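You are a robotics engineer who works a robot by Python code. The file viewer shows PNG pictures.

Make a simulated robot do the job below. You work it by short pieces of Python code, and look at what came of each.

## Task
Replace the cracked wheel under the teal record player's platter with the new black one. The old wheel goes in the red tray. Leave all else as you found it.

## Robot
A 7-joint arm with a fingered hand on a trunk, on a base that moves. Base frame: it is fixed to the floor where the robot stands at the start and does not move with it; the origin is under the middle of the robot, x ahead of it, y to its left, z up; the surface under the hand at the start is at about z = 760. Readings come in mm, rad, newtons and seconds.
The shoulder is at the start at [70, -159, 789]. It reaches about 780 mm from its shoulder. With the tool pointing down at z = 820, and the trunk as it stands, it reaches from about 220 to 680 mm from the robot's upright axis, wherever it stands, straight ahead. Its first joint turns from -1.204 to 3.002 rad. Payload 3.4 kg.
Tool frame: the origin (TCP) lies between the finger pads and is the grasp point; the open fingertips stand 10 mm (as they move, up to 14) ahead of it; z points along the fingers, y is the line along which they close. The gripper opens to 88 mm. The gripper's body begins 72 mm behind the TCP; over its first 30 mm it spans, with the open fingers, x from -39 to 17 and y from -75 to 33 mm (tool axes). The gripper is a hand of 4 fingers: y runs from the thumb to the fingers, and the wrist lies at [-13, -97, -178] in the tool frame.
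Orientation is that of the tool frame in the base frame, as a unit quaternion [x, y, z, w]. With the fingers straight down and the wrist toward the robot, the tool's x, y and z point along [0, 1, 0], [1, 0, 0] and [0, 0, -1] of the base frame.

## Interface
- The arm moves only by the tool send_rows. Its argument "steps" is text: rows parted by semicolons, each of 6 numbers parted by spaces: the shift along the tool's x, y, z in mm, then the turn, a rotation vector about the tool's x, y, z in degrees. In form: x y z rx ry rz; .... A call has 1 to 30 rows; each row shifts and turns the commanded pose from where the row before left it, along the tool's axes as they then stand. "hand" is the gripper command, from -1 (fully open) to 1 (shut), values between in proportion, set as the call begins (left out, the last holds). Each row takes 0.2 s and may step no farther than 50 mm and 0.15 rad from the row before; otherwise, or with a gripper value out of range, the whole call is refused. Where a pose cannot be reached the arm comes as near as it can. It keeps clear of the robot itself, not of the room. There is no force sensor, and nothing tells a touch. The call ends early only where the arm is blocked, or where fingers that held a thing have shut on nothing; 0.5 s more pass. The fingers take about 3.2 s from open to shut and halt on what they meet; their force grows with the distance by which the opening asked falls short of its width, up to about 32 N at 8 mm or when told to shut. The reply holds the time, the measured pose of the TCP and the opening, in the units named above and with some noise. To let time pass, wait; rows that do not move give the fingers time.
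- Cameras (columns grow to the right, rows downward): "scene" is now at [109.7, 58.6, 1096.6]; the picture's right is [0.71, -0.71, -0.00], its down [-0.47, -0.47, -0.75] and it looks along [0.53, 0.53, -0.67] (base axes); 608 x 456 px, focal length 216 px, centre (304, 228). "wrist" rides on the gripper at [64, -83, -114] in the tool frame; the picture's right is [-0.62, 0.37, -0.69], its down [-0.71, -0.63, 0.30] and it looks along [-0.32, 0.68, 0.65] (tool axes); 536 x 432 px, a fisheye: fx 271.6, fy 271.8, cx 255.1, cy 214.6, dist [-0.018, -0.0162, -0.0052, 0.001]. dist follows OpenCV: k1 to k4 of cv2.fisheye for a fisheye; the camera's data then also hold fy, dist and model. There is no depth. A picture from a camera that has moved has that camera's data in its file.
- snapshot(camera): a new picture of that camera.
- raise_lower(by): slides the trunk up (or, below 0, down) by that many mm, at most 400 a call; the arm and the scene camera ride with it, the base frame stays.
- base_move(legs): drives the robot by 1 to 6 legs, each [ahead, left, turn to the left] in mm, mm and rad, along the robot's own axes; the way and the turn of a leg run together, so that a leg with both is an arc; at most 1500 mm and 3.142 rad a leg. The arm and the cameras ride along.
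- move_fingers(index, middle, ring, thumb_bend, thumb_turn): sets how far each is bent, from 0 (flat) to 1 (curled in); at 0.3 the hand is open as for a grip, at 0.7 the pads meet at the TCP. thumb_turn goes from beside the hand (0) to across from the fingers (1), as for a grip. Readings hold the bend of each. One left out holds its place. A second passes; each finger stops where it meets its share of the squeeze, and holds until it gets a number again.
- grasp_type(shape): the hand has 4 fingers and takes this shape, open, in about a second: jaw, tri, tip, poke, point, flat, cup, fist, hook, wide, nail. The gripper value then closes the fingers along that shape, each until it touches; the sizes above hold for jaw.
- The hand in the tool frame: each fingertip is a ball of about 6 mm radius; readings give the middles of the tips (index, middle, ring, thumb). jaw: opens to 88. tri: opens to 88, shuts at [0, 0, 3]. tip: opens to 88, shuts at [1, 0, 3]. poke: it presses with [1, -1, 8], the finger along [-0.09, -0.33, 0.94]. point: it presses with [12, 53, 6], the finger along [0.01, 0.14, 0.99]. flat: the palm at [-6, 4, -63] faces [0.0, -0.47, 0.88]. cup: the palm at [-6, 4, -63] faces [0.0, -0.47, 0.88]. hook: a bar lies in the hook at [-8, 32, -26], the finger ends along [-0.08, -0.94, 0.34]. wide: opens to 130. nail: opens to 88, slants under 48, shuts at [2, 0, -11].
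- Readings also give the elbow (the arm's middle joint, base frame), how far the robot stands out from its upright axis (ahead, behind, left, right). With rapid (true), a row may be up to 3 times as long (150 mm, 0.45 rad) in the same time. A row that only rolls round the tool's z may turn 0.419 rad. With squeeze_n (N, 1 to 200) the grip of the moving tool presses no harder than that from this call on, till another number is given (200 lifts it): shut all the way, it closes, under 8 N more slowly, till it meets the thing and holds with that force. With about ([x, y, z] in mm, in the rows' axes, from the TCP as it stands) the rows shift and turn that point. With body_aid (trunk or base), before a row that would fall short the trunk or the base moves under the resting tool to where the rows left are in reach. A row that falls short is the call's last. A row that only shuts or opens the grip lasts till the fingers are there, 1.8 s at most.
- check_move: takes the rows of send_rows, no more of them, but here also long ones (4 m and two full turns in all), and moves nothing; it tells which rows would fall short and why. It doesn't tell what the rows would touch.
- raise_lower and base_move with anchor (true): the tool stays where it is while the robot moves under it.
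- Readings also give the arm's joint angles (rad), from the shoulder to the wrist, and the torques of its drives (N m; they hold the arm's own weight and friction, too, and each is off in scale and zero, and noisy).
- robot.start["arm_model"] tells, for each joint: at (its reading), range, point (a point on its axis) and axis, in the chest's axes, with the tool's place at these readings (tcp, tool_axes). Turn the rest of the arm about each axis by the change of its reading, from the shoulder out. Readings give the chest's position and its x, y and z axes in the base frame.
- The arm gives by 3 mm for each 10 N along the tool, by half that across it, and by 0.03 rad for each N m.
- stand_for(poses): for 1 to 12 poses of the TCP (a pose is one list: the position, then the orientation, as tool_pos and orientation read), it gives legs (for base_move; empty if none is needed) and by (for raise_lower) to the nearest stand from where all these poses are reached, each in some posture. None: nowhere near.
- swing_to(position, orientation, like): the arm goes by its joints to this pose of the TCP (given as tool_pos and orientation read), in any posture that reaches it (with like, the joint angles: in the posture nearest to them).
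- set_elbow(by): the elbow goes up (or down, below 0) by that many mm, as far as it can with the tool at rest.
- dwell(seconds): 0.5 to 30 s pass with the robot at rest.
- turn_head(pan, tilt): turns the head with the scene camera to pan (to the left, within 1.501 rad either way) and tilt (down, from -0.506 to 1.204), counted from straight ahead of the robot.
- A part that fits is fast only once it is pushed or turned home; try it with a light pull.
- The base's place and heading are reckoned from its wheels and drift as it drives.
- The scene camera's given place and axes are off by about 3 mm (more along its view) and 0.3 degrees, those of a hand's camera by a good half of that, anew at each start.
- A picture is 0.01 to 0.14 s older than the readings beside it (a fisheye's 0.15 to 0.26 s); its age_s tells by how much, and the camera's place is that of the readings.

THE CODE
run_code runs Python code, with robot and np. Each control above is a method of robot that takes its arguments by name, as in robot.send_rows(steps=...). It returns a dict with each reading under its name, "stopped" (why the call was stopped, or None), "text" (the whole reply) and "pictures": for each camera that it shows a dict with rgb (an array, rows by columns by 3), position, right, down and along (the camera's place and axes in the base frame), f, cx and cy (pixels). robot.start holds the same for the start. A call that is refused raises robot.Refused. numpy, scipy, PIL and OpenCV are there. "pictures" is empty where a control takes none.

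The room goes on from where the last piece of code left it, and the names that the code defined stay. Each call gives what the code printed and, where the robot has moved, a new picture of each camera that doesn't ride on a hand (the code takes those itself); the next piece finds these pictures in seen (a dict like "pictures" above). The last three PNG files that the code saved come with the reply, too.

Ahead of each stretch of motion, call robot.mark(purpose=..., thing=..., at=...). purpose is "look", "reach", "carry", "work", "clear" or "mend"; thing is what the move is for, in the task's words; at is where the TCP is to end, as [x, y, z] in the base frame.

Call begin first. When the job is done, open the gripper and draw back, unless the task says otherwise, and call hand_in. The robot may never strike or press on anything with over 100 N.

Request:
begin()

```text
The code runs in /workdir/runs/start0.
time_s: 0.0
tool_pos: [587.3, -116.0, 888.7]
orientation: [0.707, 0.707, 0.0, 0.0]
width: 87.7
shape: jaw
bend: [0.3, 0.3, 0.3, 0.3, 0.97]
fingertips: [[4.3, 49.5, 2.0], [-9.2, 50.0, 3.2], [-22.8, 49.9, -0.4], [0.4, -50.3, 1.3]]
joint angles: [2.773, -0.089, -0.024, 1.201, 0.084, -0.927, 0.012]
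joint torques: [10.85, 1.01, -0.22, -4.78, 0.08, 0.31, 0.01]
elbow: [197.4, -135.9, 1039.1]
trunk travel left (down, up): [-411.0, 429.0]
robot x, y, heading: [-0.9, -3.4, -0.0]
stands out: [651.0, 225.0, 223.0, 231.0]
chest position: [-0.7, -0.9, 788.4]
chest axes: [[1.0, 0.0, -0.0006], [0.0, 1.0, 0.0007], [0.0006, -0.0007, 1.0]]
head pan, tilt: [0.789, 0.728]
at 0 s; pictures: scene
```

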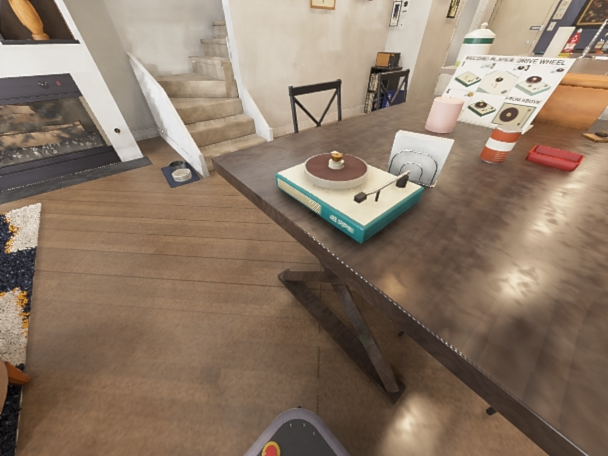

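```python
from PIL import Image
import cv2, json
print(robot.start.keys())
print({k:v for k,v in robot.start.items() if k not in ('pictures','text')})
def save(p,name,box=None,s=2):
    im=Image.fromarray(p['rgb'])
    if box: im=im.crop(box)
    im=im.resize((int(im.width*s),int(im.height*s)),Image.LANCZOS); im.save(name)
r=robot.snapshot(camera='scene'); P0=r['pictures']['scene']
print({k:v for k,v in P0.items() if k!='rgb'})
save(P0,'a.png',(260,110,470,260),5)
save(P0,'b.png',(430,30,608,190),6)
r=robot.snapshot(camera='wrist'); W0=r['pictures']['wrist']
print({k:v for k,v in W0.items() if k!='rgb'})
save(W0,'c.png')
```

```text
dict_keys(['stopped', 'text', 'time_s', 'tool_pos', 'orientation', 'width', 'shape', 'bend', 'fingertips', 'joint angles', 'joint torques', 'elbow', 'trunk travel left (down, up)', 'robot x, y, heading', 'stands out', 'chest position', 'chest axes', 'head pan, tilt', 'pictures', 'arm_model'])
{'stopped': None, 'time_s': 0.0, 'tool_pos': [587.3, -116.0, 888.7], 'orientation': [0.707, 0.707, 0.0, 0.0], 'width': 87.7, 'shape': 'jaw', 'bend': [0.3, 0.3, 0.3, 0.3, 0.97], 'fingertips': [[4.3, 49.5, 2.0], [-9.2, 50.0, 3.2], [-22.8, 49.9, -0.4], [0.4, -50.3, 1.3]], 'joint angles': [2.773, -0.089, -0.024, 1.201, 0.084, -0.927, 0.012], 'joint torques': [10.85, 1.01, -0.22, -4.78, 0.08, 0.31, 0.01], 'elbow': [197.4, -135.9, 1039.1], 'trunk travel left (down, up)': [-411.0, 429.0], 'robot x, y, heading': [-0.9, -3.4, -0.0], 'stands out': [651.0, 225.0, 223.0, 231.0], 'chest position': [-0.7, -0.9, 788.4], 'chest axes': [[1.0, 0.0, -0.0006], [0.0, 1.0, 0.0007], [0.0006, -0.0007, 1.0]], 'head pan, tilt': [0.789, 0.728], 'arm_model': {'at': [2.77315, -0.08849, -0.02513, 1.20166, 0.08412, -0.92642, 0.01152], 'range': [[-1.15192, 2.96706], [-0.40143, 2.56563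], [-2.56563, 2.56563], [0.03491, 2.51327], [-2.86234, 2.86234], [-2.00713, 2.00713], [-3.00197, 3.00197]], 'point': [[69.5, -91.6, 0.4], [69.5, -158.2, 0.4], [99.6, -150.8, 78.4], [196.4, -134.1, 250.2], [289.9, -130.6, 278.8], [488.6, -129.0, 279.2], [521.8, -129.0, 235.3]], 'axis': [[0.0, -1.0, 0.0007], [0.9331, -0.0002, -0.3597], [0.3583, 0.089, 0.9294], [-0.0083, 0.9957, -0.0922], [1.0, 0.0085, 0.002], [0.0085, -0.9999, 0.0082], [0.6023, -0.0015, -0.7983]], 'slides': [False, False, False, False, False, False, False], 'tcp': [585.6, -116.7, 101.4], 'tool_axes': [[0.0008, 1.0, -0.0013], [1.0, -0.0008, 0.0006], [0.0006, -0.0013, -1.0]]}}
{'position': array([ 109.7,   58.6, 1096.6]), 'right': array([ 0.7091, -0.7051, -0.0009]), 'down': array([-0.4698, -0.4714, -0.7464]), 'along': array([ 0.5259,  0.5296, -0.6655]), 'f': 216.1, 'cx': 304.0, 'cy': 228.0, 'age_s': 0.024}
{'position': array([ 503.1,  -54.7, 1004.6]), 'right': array([ 0.3681, -0.6215,  0.6915]), 'down': array([-0.6308, -0.7133, -0.3054]), 'along': array([ 0.6831, -0.3238, -0.6546]), 'f': 271.6, 'cx': 255.1, 'cy': 214.6, 'fy': 271.8, 'dist': array([-0.018 , -0.0162, -0.0052,  0.001 ]), 'model': 'fisheye', 'age_s': 0.255}
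at 0 s; pictures: a.png, b.png, c.png
```

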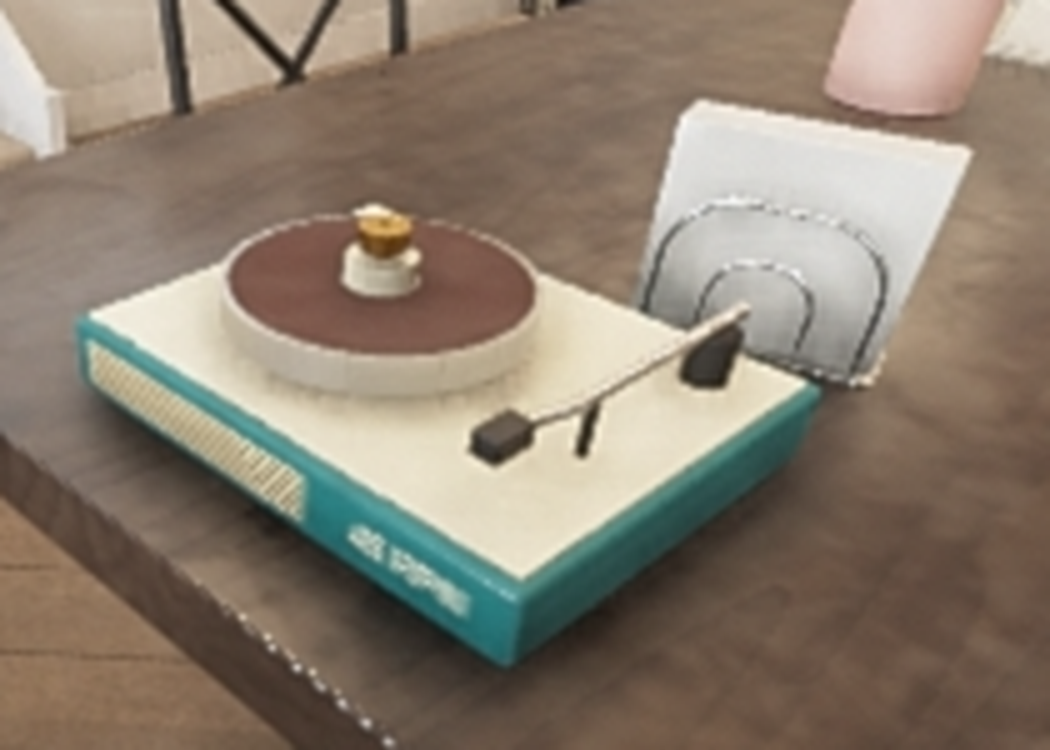

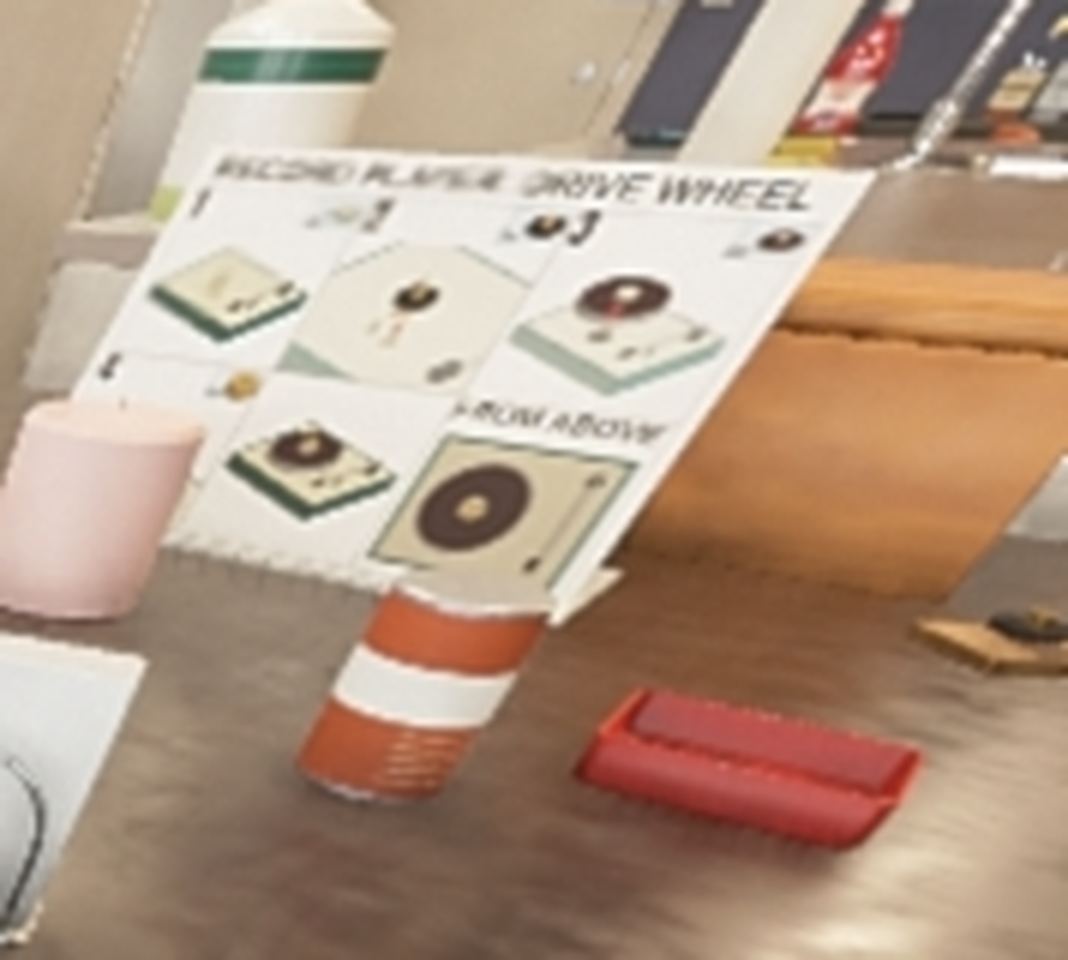

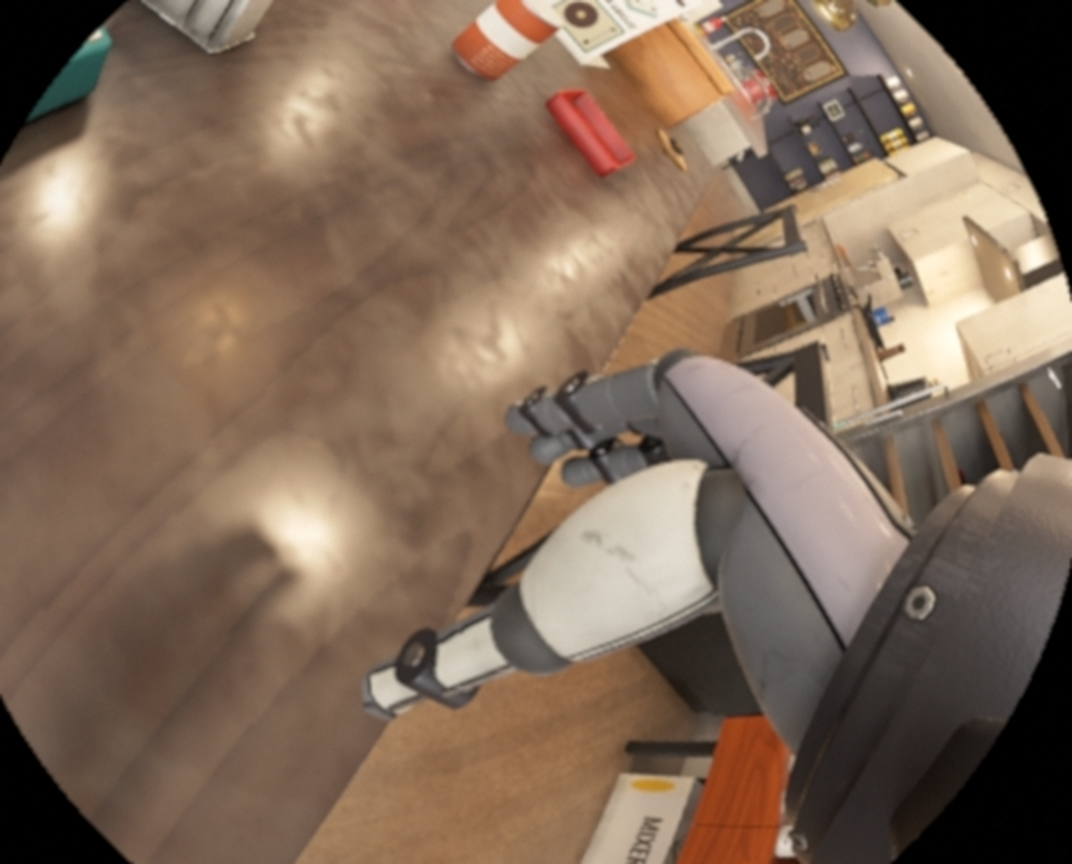

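```python
from scipy.spatial.transform import Rotation as Rot
def ray(p,u,v):
    if p.get('model')=='fisheye':
        K=np.array([[p['f'],0,p['cx']],[0,p['fy'],p['cy']],[0,0,1]])
        xd=(u-p['cx'])/p['f']; yd=(v-p['cy'])/p['fy']; td=np.hypot(xd,yd); t=td; k=p['dist']
        for i in range(30):
            t=td/(1+k[0]*t**2+k[1]*t**4+k[2]*t**6+k[3]*t**8)
        c=np.array([np.sin(t)*xd/td,np.sin(t)*yd/td,np.cos(t)])
    else:
        c=np.array([(u-p['cx'])/p['f'],(v-p['cy'])/p['f'],1.])
    d=c[0]*np.array(p['right'])+c[1]*np.array(p['down'])+c[2]*np.array(p['along'])
    return d/np.linalg.norm(d)
def hit(p,u,v,z):
    d=ray(p,u,v); o=np.array(p['position']); return o+d*(z-o[2])/d[2]
def proj(p,X):
    X=np.atleast_2d(X)-np.array(p['position'])
    c=np.stack([X@p['right'],X@p['down'],X@p['along']],1)
    if p.get('model')=='fisheye':
        r=np.hypot(c[:,0],c[:,1]); t=np.arctan2(r,c[:,2]); k=p['dist']
        td=t*(1+k[0]*t**2+k[1]*t**4+k[2]*t**6+k[3]*t**8)
        return np.stack([p['cx']+p['f']*td*c[:,0]/r,p['cy']+p['fy']*td*c[:,1]/r],1)
    return np.stack([p['cx']+p['f']*c[:,0]/c[:,2],p['cy']+p['f']*c[:,1]/c[:,2]],1)
def tri(obs):
    A=np.zeros((3,3));b=np.zeros(3)
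    for p,u,v in obs:
        d=ray(p,u,v);M=np.eye(3)-np.outer(d,d);A+=M;b+=M@np.array(p['position'])
    X=np.linalg.solve(A,b)
    return X,[np.round(proj(p,X)[0]-[u,v],1) for p,u,v in obs]
np.set_printoptions(precision=1,suppress=True)
for n,(u,v,z) in dict(tablecorner=(212,160,760),edge=(312,235,760),edge2=(585,455,760),far=(400,103,760),pl=(362,243,765),cap=(337,157,850),tray=(552,165,760),can=(492,161,760),wheel=(600,135,765),nap=(432,187,760),card=(520,133,760)).items():
    print(n,hit(P0,u,v,z))
robot.mark(purpose='look',thing='table with the new wheel and red tray',at=[587,-116,889])
r=robot.turn_head(pan=0.15,tilt=0.5); P1=r['pictures']['scene']; print(r['text'])
save(P1,'a.png')
```

```text
tablecorner [400.6 823.8 760. ]
edge [371.7 296.9 760. ]
edge2 [ 331.2 -146.1  760. ]
far [1709.2  761.6  760. ]
pl [425.6 200.8 765. ]
cap [572.2 396.9 850. ]
tray [1216.8  -48.   760. ]
can [1107.   106.9  760. ]
wheel [1740.6 -165.3  765. ]
nap [774.  187.9 760. ]
card [1543.8   90.5  760. ]
Traceback (most recent call last):
  File "code2", line 34, in <module>
    r=robot.turn_head(pan=0.15,tilt=0.5); P1=r['pictures']['scene']; print(r['text'])
                                             ~~~~~~~~~~~~~^^^^^^^^^
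KeyError: 'scene'
at 1 s; pictures: scene
```

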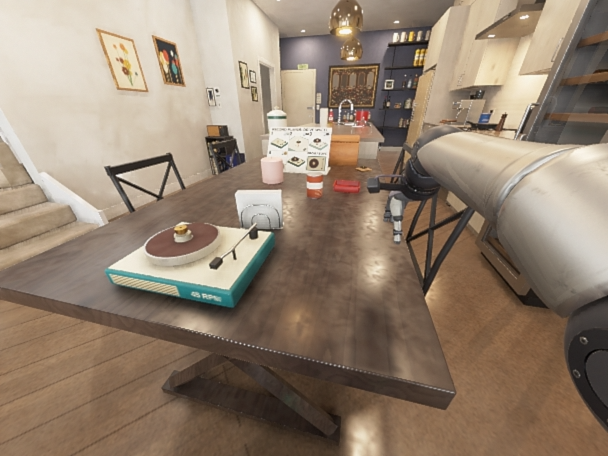

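```python
print(r['text'])
def snap(c='scene'):
    global last
    last=robot.snapshot(camera=c); p=last['pictures'][c]; p['tool_pos']=np.array(last['tool_pos']) if 'tool_pos' in last else None; p['ori']=last.get('orientation'); return p
P1=snap(); print(last['text'])
save(P1,'a.png',None,2)
save(P1,'b.png',(250,110,420,230),6)
save(P1,'c.png',(95,180,295,320),6)
for n,(u,v,z) in dict(corner=(455,393,760),edge=(418,280,760),edge2=(405,238,760),left=(0,287,760),tray=(347,191,760),wheel=(364,170,765),pl=(234,307,762),pl2=(110,282,762)).items():
    print(n,hit(P1,u,v,z))
```

```text
time_s: 1.4
tool_pos: [587.2, -115.9, 888.9]
orientation: [0.707, 0.707, 0.0, -0.001]
width: 87.8
shape: jaw
bend: [0.3, 0.3, 0.3, 0.3, 0.97]
fingertips: [[4.3, 49.5, 2.0], [-9.2, 50.0, 3.2], [-22.8, 49.9, -0.4], [0.4, -50.3, 1.3]]
joint angles: [2.773, -0.089, -0.024, 1.201, 0.084, -0.929, 0.012]
joint torques: [10.58, 0.86, -0.05, -4.92, 0.1, 0.32, 0.02]
elbow: [197.4, -135.9, 1039.1]
trunk travel left (down, up): [-411.0, 429.0]
robot x, y, heading: [-0.9, -3.4, -0.0]
stands out: [650.0, 225.0, 223.0, 231.0]
chest position: [-0.7, -1.0, 788.4]
chest axes: [[1.0, 0.0, -0.0006], [0.0, 1.0, 0.0007], [0.0006, -0.0007, 1.0]]
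head pan, tilt: [0.152, 0.497]
taken
corner [ 331.  -176.9  760. ]
edge [ 572.1 -196.4  760. ]
edge2 [ 770.9 -214.8  760. ]
left [402.  761.9 760. ]
tray [1205.8  -42.   760. ]
wheel [1643.9 -162.8  765. ]
pl [427.4 202.9 762. ]
pl2 [452.9 523.7 762. ]
at 1 s; pictures: a.png, b.png, c.png
```

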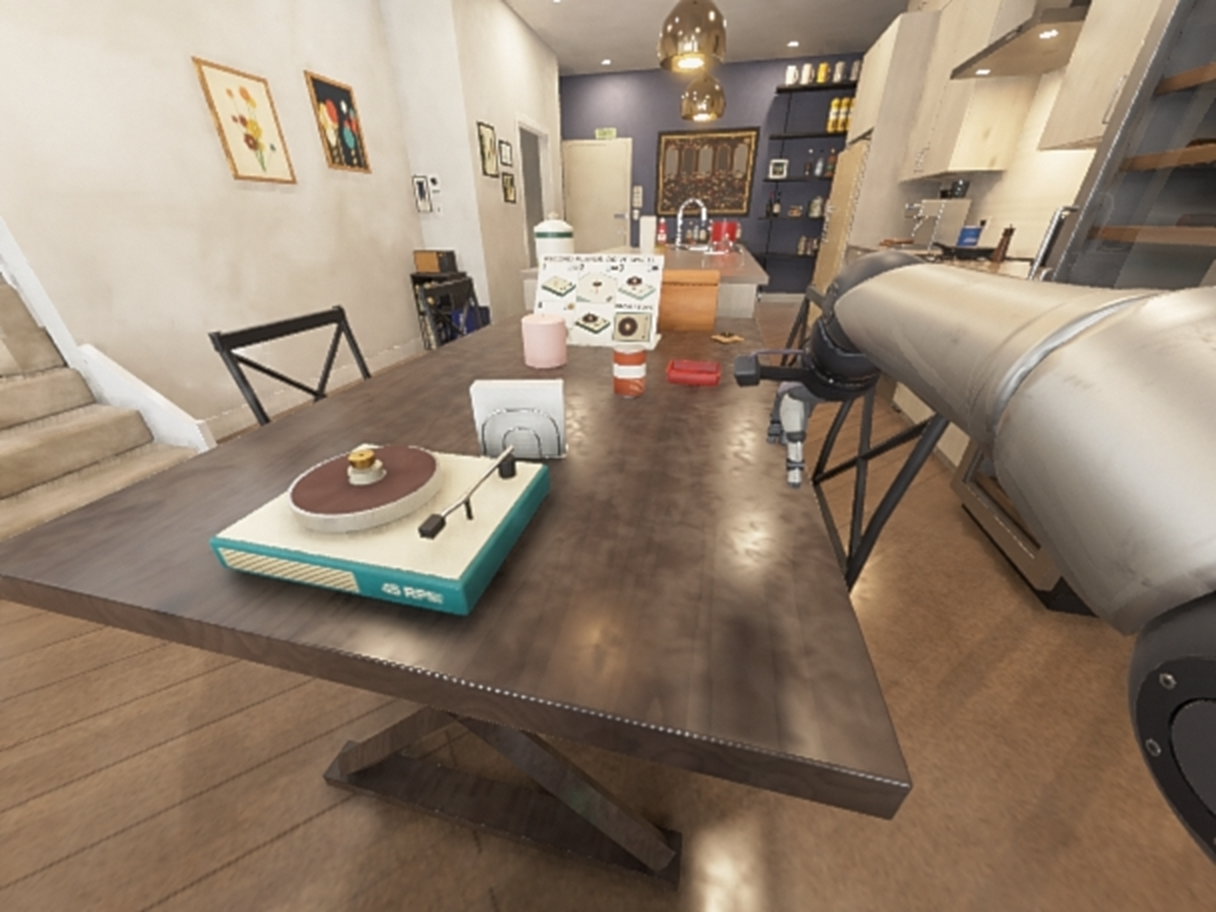

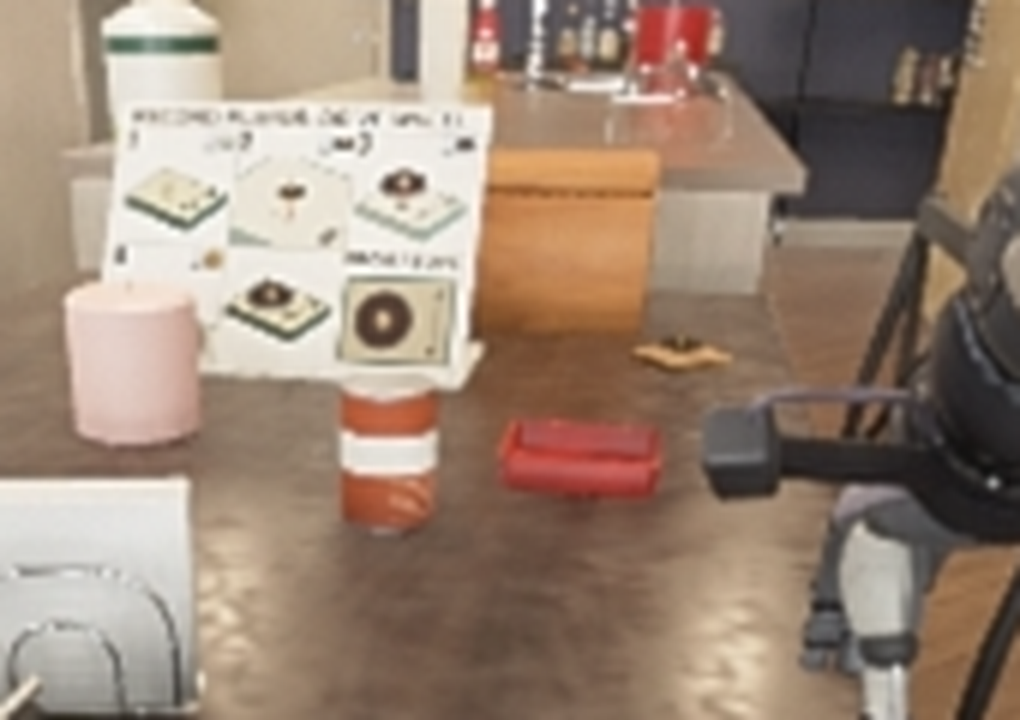

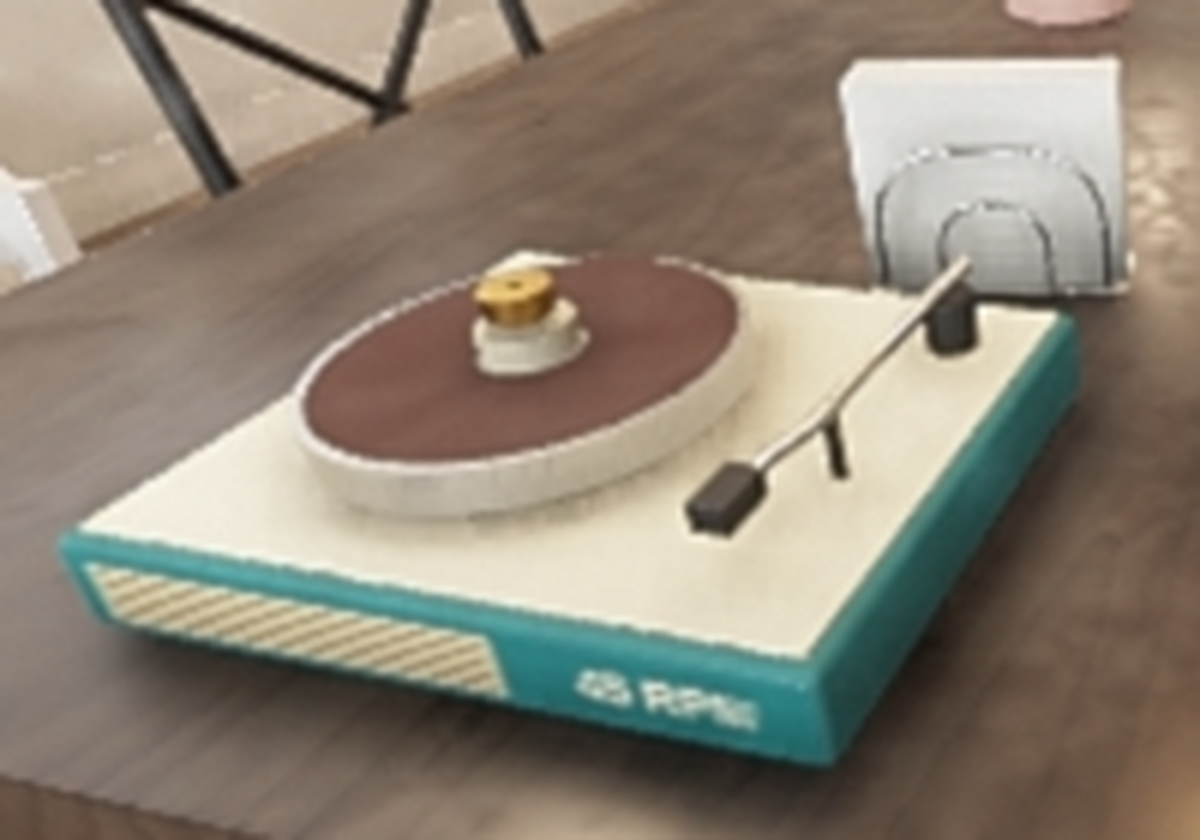

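```python
for n,(p,u,v,z) in dict(footL=(P1,163,391,0),footR=(P1,338,442,0),footR0=(P0,395,404,0),footL0=(P0,280,281,0),basecorner=(P0,300,408,250),basecorner2=(P0,300,408,150),chairfoot=(P1,424,292,0),
   top1=(P1,231,292,810),top2=(P1,105,270,810),top3=(P1,274,232,810),top4=(P1,184,222,810),
   pl_l=(P1,144.5,248,840),pl_r=(P1,219.5,231,840),cap=(P1,181,227.5,870)).items():
    print(n,hit(p,u,v,z))
print(P1['position'])
print(tri([(P0,337,155,),(P1,181,227.5)]))
print(tri([(P0,364,228.5),(P1,231,292.5)]))
AM=robot.start['arm_model']
def fk(q):
    T=np.eye(4); pts=[]
    for i in range(7):
        a=np.array(AM['axis'][i]);a=a/np.linalg.norm(a);p=np.array(AM['point'][i])
        pts.append((T@np.r_[p,1])[:3])
        R=Rot.from_rotvec(a*(q[i]-AM['at'][i])).as_matrix();M=np.eye(4);M[:3,:3]=R;M[:3,3]=p-R@p;T=T@M
    return (T@np.r_[AM['tcp'],1])[:3],T[:3,:3]@np.array(AM['tool_axes']).T,np.array(pts)
def Rdown(yaw):
    return Rot.from_euler('z',yaw,degrees=True)*Rot.from_matrix(np.array([[0,1,0],[1,0,0],[0,0,-1.]]).T)
print(robot.stand_for(poses=[[560,390,860,*Rdown(20).as_quat()],[560,390,960,*Rdown(20).as_quat()],[540,50,790,*Rdown(-10).as_quat()],[420,130,770,*Rdown(0).as_quat()]]))
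```

```text
footL [544.4 722.6   0. ]
footR [491.7 -64.1   0. ]
footR0 [490.1 -71.6   0. ]
footL0 [538.7 694.9   0. ]
basecorner [189.6 157.3 250. ]
basecorner2 [199.  168.9 150. ]
chairfoot [1368.7 -646.7    0. ]
top1 [421.9 198.6 810. ]
top2 [441.7 500.5 810. ]
top3 [660.8 180.4 810. ]
top4 [679.7 476.3 810. ]
pl_l [493.3 437.3 840. ]
pl_r [593.6 306.3 840. ]
cap [546.6 374.4 870. ]
[ 140.6   13.  1116.8]
(array([572.4, 397.5, 854.8]), [array([0.1, 0.2]), array([-0.1, -0.2])])
(array([437.3, 209.3, 792.7]), [array([0.1, 0.4]), array([-0.2, -0.3])])
{'stopped': None, 'text': 'legs: [[150.0, 450.0, 0.0]]\nby: 0.0', 'legs': [[150.0, 450.0, 0.0]], 'by': 0.0, 'pictures': {}}
at 1 s; pictures: scene
```

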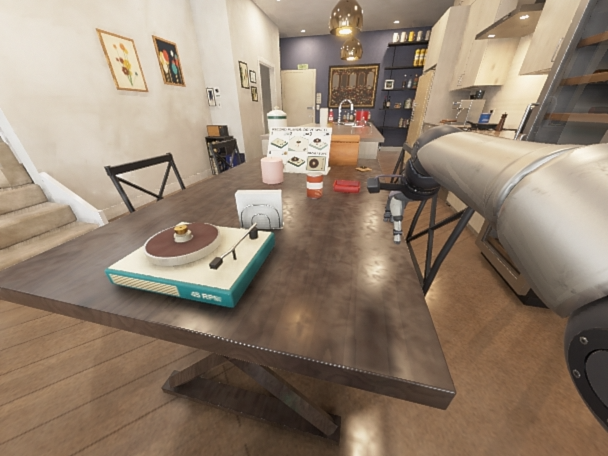

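```python
robot.mark(purpose='reach',thing="cap on the record player's platter",at=[707,334,1009])
r=robot.raise_lower(by=120); print(r['stopped'],r['tool_pos'])
r=robot.base_move(legs=[[120,450,0]]); print(r['text'])
r=robot.turn_head(pan=-0.15,tilt=0.85)
P2=snap(); print(P2['position'])
save(P2,'a.png',None,2)
W=snap('wrist'); save(W,'b.png')
```

```text
None [586.9, -118.9, 1008.0]
time_s: 6.2
tool_pos: [707.7, 332.3, 1009.2]
orientation: [0.709, 0.705, 0.0, -0.001]
width: 87.8
shape: jaw
bend: [0.3, 0.3, 0.3, 0.3, 0.97]
fingertips: [[4.3, 49.5, 2.0], [-9.2, 50.0, 3.2], [-22.8, 49.9, -0.4], [0.4, -50.3, 1.3]]
joint angles: [2.773, -0.087, -0.023, 1.203, 0.082, -0.927, 0.014]
joint torques: [11.02, 1.36, -0.17, -4.58, 0.1, 0.35, 0.0]
elbow: [319.4, 316.9, 1157.0]
trunk travel left (down, up): [-531.0, 309.0]
robot x, y, heading: [122.6, 452.9, -0.006]
stands out: [650.0, 242.0, 250.0, 250.0]
chest position: [122.3, 452.6, 908.8]
chest axes: [[1.0, -0.0047, -0.0004], [0.0047, 1.0, 0.0012], [0.0003, -0.0012, 1.0]]
head pan, tilt: [0.152, 0.497]
[ 250.2  440.5 1206.6]
at 7 s; pictures: scene, a.png, b.png
```

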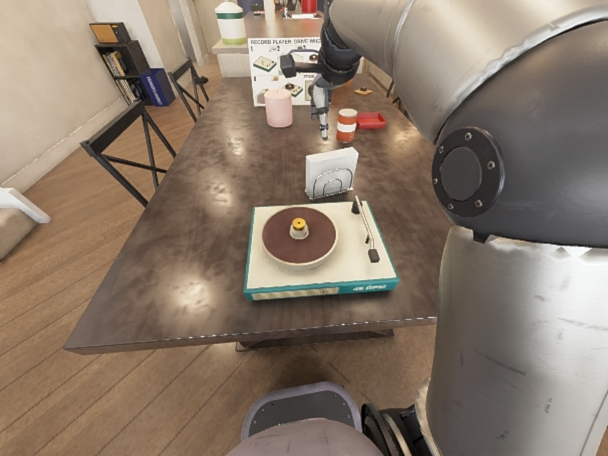

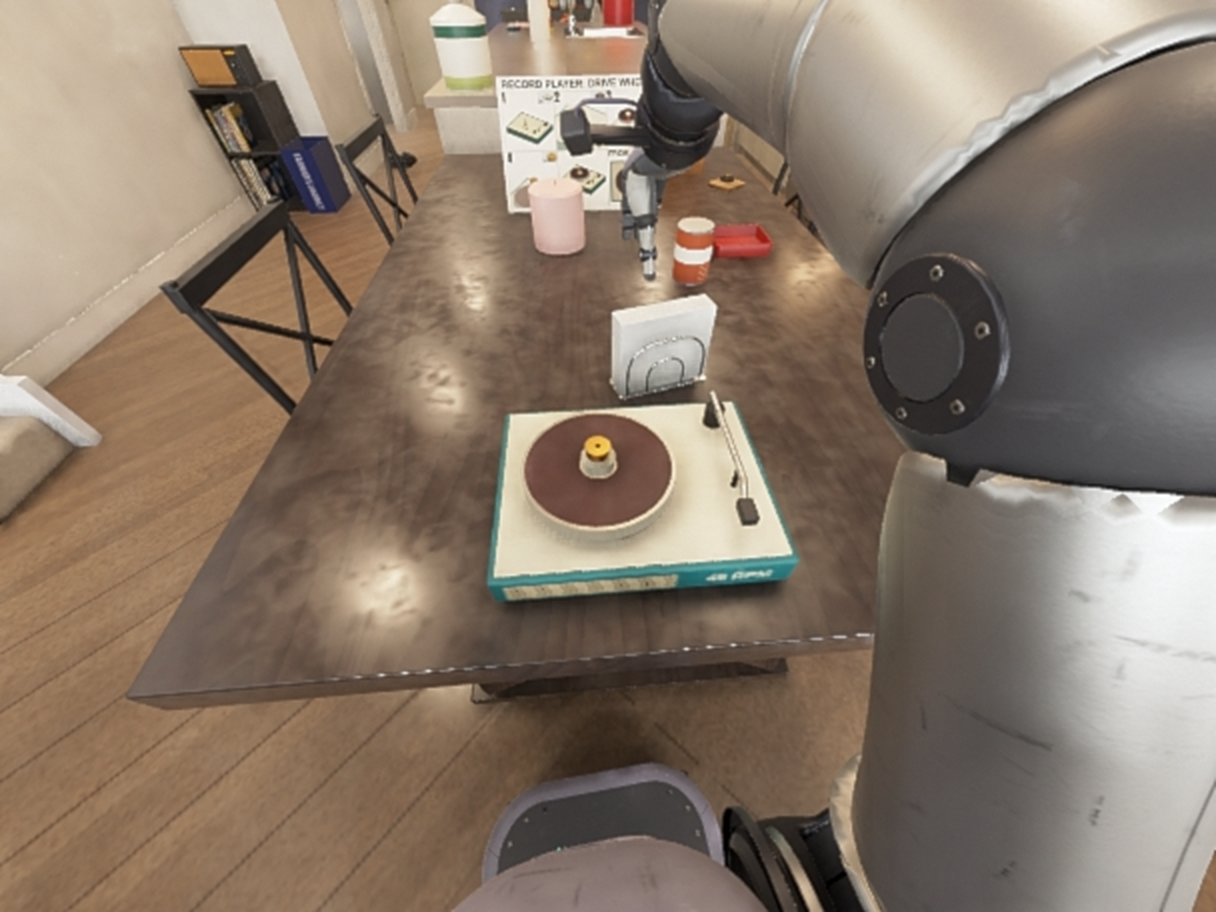

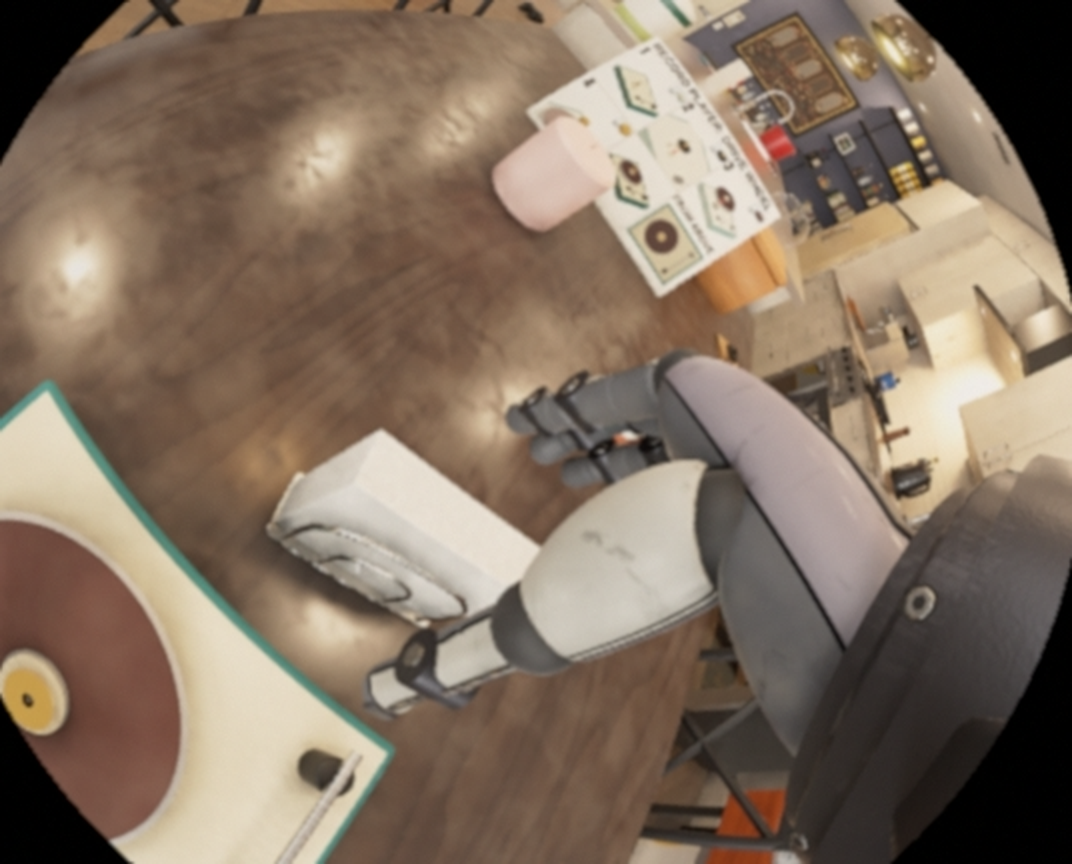

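```python
def avg(c='scene',n=4):
    ps=[snap(c) for i in range(n)]; p=dict(ps[-1])
    p['rgb']=np.mean([q['rgb'].astype(float) for q in ps],0).round().astype(np.uint8)
    for k in ('position','right','down','along'): p[k]=np.mean([q[k] for q in ps],0)
    return p
P2=avg(); W2=avg('wrist')
print(last.keys())
save(P2,'a.png',(240,190,360,290),9)
save(W2,'b.png',(240,10,410,160),6)
save(P2,'c.png',(240,30,340,130),9)
print('cap',tri([(P2,299,223),(W2,13.5,350)]))
print('far left corner',tri([(P2,254.5,207),(W2,24.5,194)]))
print('far right corner',tri([(P2,366,201),(W2,193.5,374.5)]))
```

```text
dict_keys(['stopped', 'text', 'taken', 'pictures'])
cap (array([566.4, 401.7, 860.5]), [array([ 0.5, -0. ]), array([-0.8, -0.9])])
far left corner (array([697.6, 507.1, 801.1]), [array([0.4, 0.1]), array([-0.3, -0.8])])
far right corner (array([671.5, 199.9, 805.1]), [array([ 0.5, -0.2]), array([-0.9, -0.4])])
at 7 s; pictures: a.png, b.png, c.png
```

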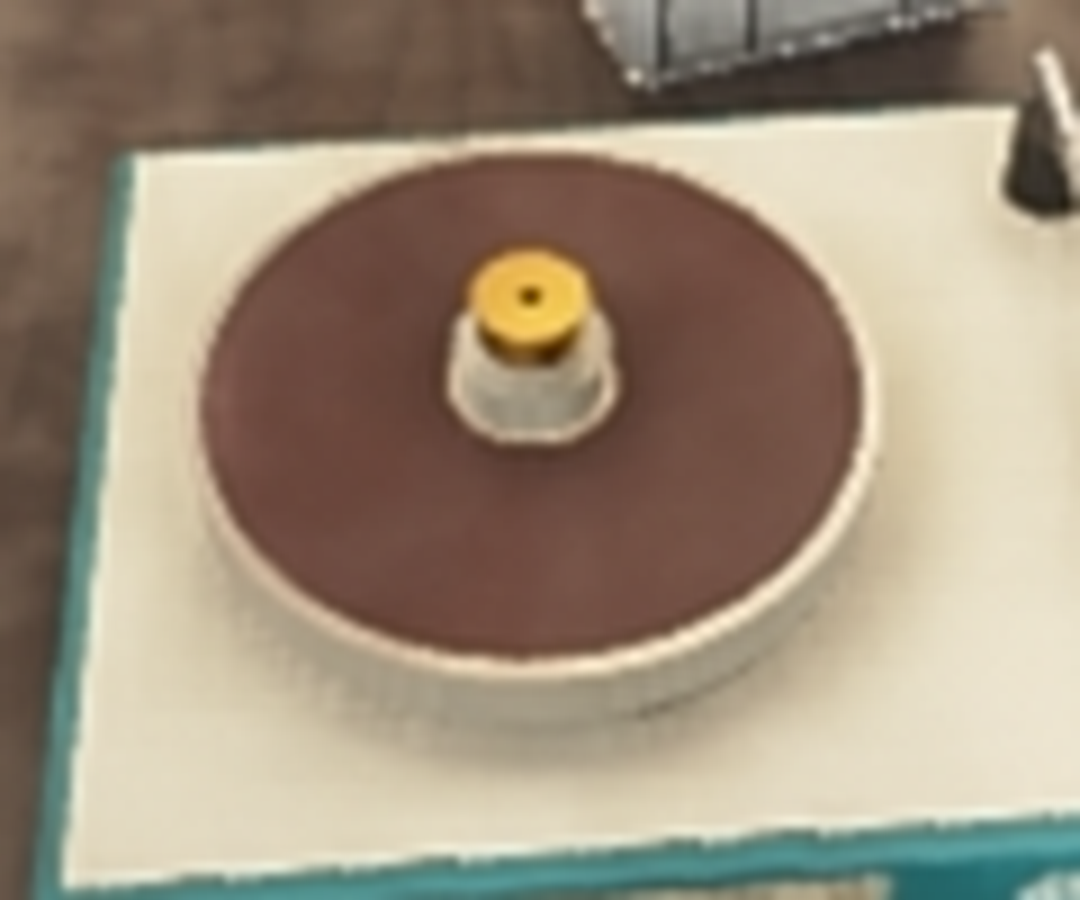

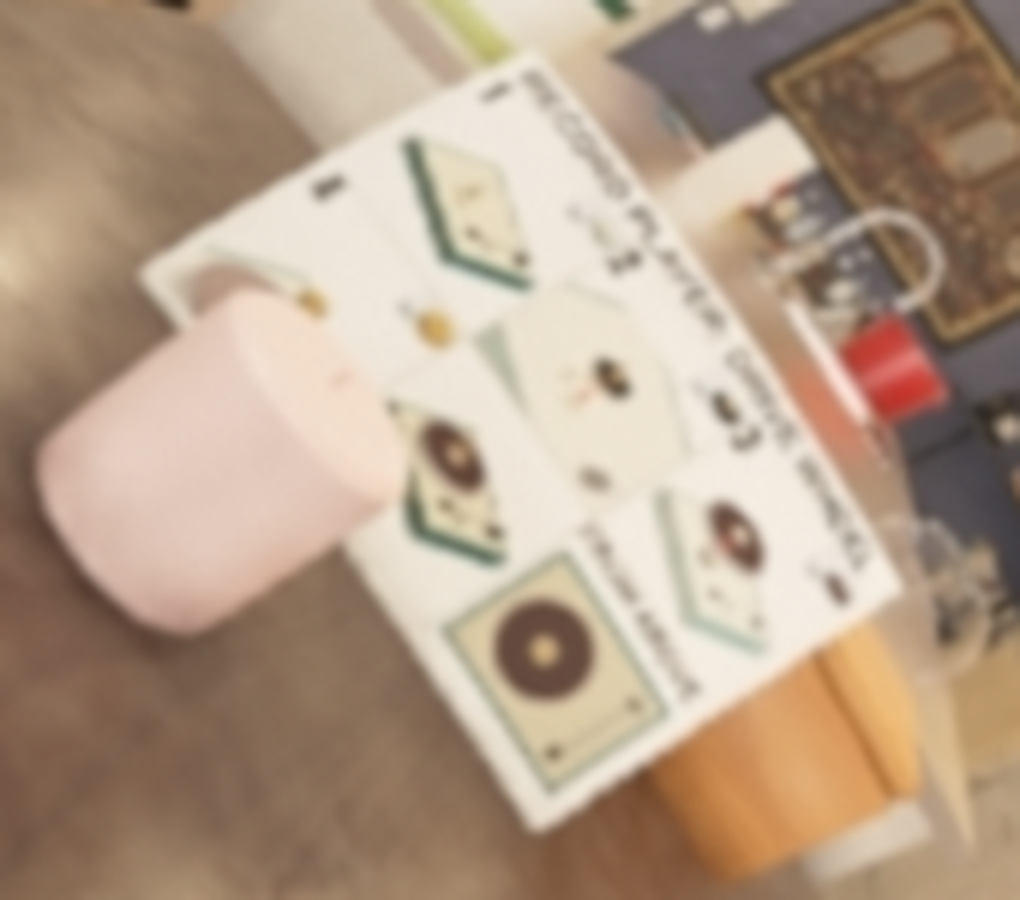

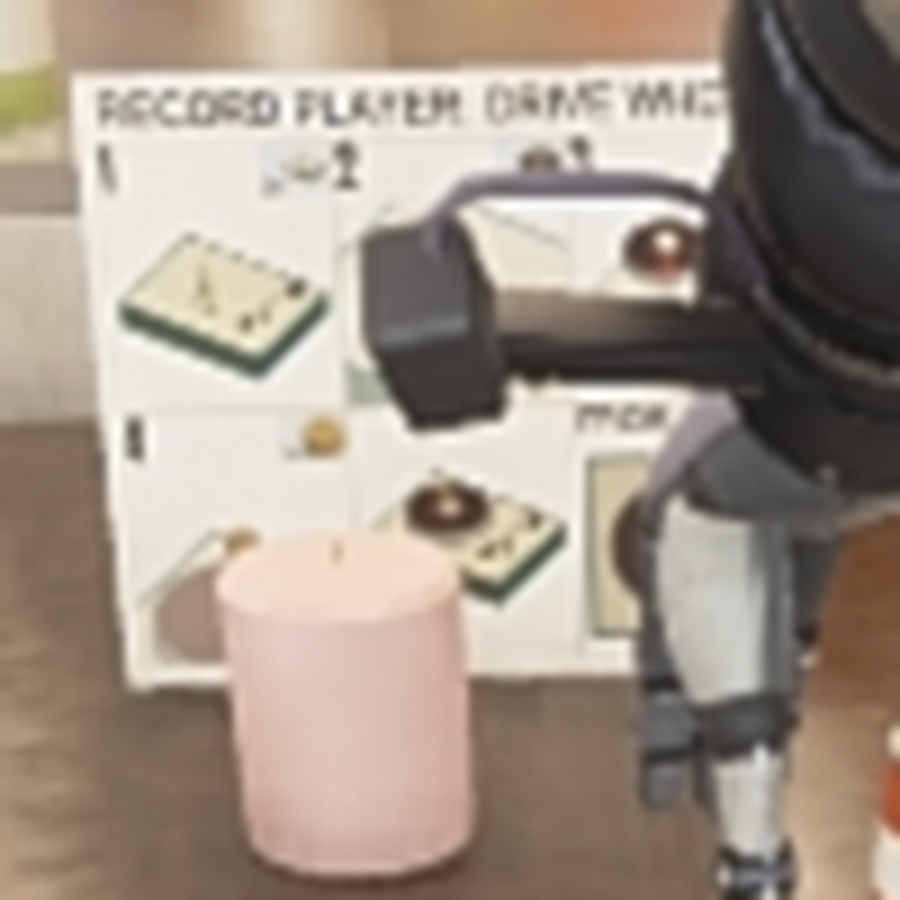

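```python
from scipy.spatial.transform import Slerp
S={}
def upd(r,show=True):
    global S
    S=r
    if show: print('stop',r['stopped'],'| t',r['time_s'],'pos',r['tool_pos'],'rot',np.round((Rot.from_quat(r['orientation'])*Rdown(0).inv()).as_euler('xyz',degrees=True),2).tolist(),'w',r['width'],'\n  tips',r['fingertips'],'bend',r['bend'],'\n  q',r['joint angles'],'tau',r['joint torques'])
    return r
def cur(): return np.array(S['tool_pos'],float),Rot.from_quat(S['orientation'])
def rows_from(poses,p0,R0):
    out=[];p,R=p0,R0
    for pn,Rn in poses:
        d=R.inv().apply(pn-p); w=(R.inv()*Rn).as_rotvec(degrees=True)
        out.append(' '.join('%.3f'%x for x in (*d,*w))); p,R=pn,Rn
    return '; '.join(out)
def path(pts,R1=None,step=35,rstep=7,p0=None,R0=None,blend=30,rspan=(0,1),nmin=1):
    if p0 is None: p0,R0=cur()
    if R1 is None: R1=R0
    P=[p0]+[np.array(x,float) for x in pts]
    dense=[P[0]]
    for i in range(1,len(P)-1):
        a,b,c=P[i-1],P[i],P[i+1]
        la,lc=np.linalg.norm(a-b),np.linalg.norm(c-b); 
        s=b+(a-b)/la*min(blend,la*0.5); e=b+(c-b)/lc*min(blend,lc*0.5)
        for t in np.linspace(0,1,12): dense.append((1-t)**2*s+2*t*(1-t)*b+t*t*e)
    dense.append(P[-1]); dense=np.array(dense)
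    L=np.r_[0,np.cumsum(np.linalg.norm(np.diff(dense,axis=0),axis=1))]
    ang=np.degrees((R0.inv()*R1).magnitude())
    n=int(max(nmin,np.ceil(1.3*L[-1]/step),np.ceil(1.3*ang/rstep/(rspan[1]-rspan[0]))))
    sl=Slerp([0,1],Rot.concatenate([R0,R1])); poses=[]
    for k in range(1,n+1):
        t=k/n; s=0.5*t+0.5*(3*t*t-2*t**3)
        poses.append((np.array([np.interp(s*L[-1],L,dense[:,j]) for j in range(3)]),sl(np.clip((s-rspan[0])/(rspan[1]-rspan[0]),0,1))))
    return rows_from(poses,p0,R0)
def go(pts,R1=None,check=True,hand=None,squeeze_n=None,**k):
    st=path(pts,R1,**k)
    if check:
        c=robot.check_move(steps=st); print('check:',c['text'])
        if check=='only': return c
    kw={}
    if hand is not None: kw['hand']=hand
    if squeeze_n is not None: kw['squeeze_n']=squeeze_n
    return upd(robot.send_rows(steps=st,**kw))
def hv(w): return float(np.clip(1-2*w/88,-1,1))
upd(r)
c=go([(570,400,925)],Rdown(55),check='only'); print(c)
```

```text
stop None | t 7.4 pos [708.5, 332.8, 1008.4] rot [0.0, 0.0, -0.32] w 87.8 
  tips [[4.3, 49.5, 2.0], [-9.2, 50.0, 3.2], [-22.8, 49.9, -0.4], [0.4, -50.3, 1.3]] bend [0.3, 0.3, 0.3, 0.3, 0.97] 
  q [2.773, -0.087, -0.023, 1.203, 0.082, -0.927, 0.014] tau [10.79, 1.02, -0.12, -4.74, 0.04, 0.33, 0.0]
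check: every row is in reach
fingertips at the last pose, as now bent (base frame): [[593.0, 444.0, 924.0], [605.0, 437.0, 923.0], [617.0, 429.0, 926.0], [541.0, 360.0, 925.0]]
{'stopped': None, 'text': 'every row is in reach\nfingertips at the last pose, as now bent (base frame): [[593.0, 444.0, 924.0], [605.0, 437.0, 923.0], [617.0, 429.0, 926.0], [541.0, 360.0, 925.0]]', 'every row is in reach': '', 'fingertips at the last pose, as now bent (base frame)': [[593.0, 444.0, 924.0], [605.0, 437.0, 923.0], [617.0, 429.0, 926.0], [541.0, 360.0, 925.0]], 'pictures': {}}
at 7 s; pictures: scene
```

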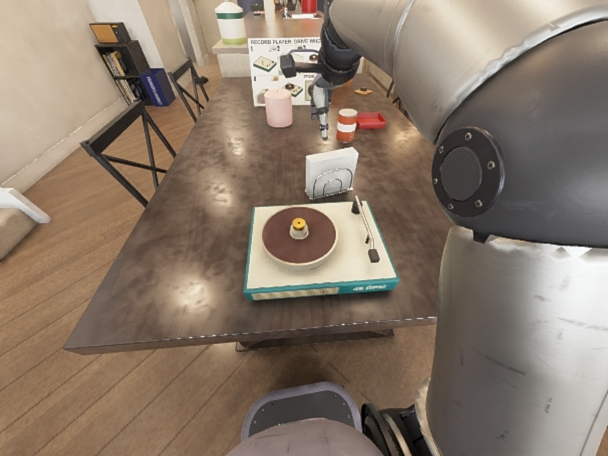

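```python
robot.mark(purpose='reach',thing="cap on the record player's platter",at=[566,402,900])
upd(robot.grasp_type(shape='tri'))
r=go([(575,398,945),(566,402,900)],Rdown(55),hand=hv(56))
def look(n=3):
    w=avg('wrist',n); w['tp'],w['R']=cur(); w['tips']=np.array(S['fingertips']); return w
W3=look(); P3=avg(); save(W3,'a.png'); save(P3,'b.png',(220,130,400,290),6)
```

```text
stop None | t 8.3 pos [708.5, 332.8, 1008.4] rot [0.0, 0.0, -0.32] w 86.6 
  tips [[8.2, 49.0, 2.0], [-7.1, 49.7, 3.7], [-21.0, -6.5, -41.7], [0.4, -50.3, 1.3]] bend [0.31, 0.3, 0.92, 0.3, 0.97] 
  q [2.773, -0.087, -0.023, 1.203, 0.082, -0.927, 0.014] tau [10.73, 1.0, -0.19, -4.86, 0.07, 0.27, 0.0]
check: every row is in reach
fingertips at the last pose, as now bent (base frame): [[588.0, 447.0, 899.0], [600.0, 440.0, 898.0], [579.0, 386.0, 944.0], [537.0, 362.0, 900.0]]
stop None | t 11.2 pos [565.5, 402.7, 901.9] rot [-0.03, 0.11, 54.98] w 55.9 
  tips [[7.4, 33.7, 2.9], [-8.0, 33.9, 2.5], [-20.6, -6.6, -46.0], [0.8, -33.1, 3.1]] bend [0.45, 0.45, 0.95, 0.45, 0.99] 
  q [2.862, 0.578, 0.538, 1.944, -0.389, -0.698, -0.45] tau [7.88, -1.87, 3.72, -3.54, 0.17, 0.33, -0.04]
at 11 s; pictures: scene, a.png, b.png
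```

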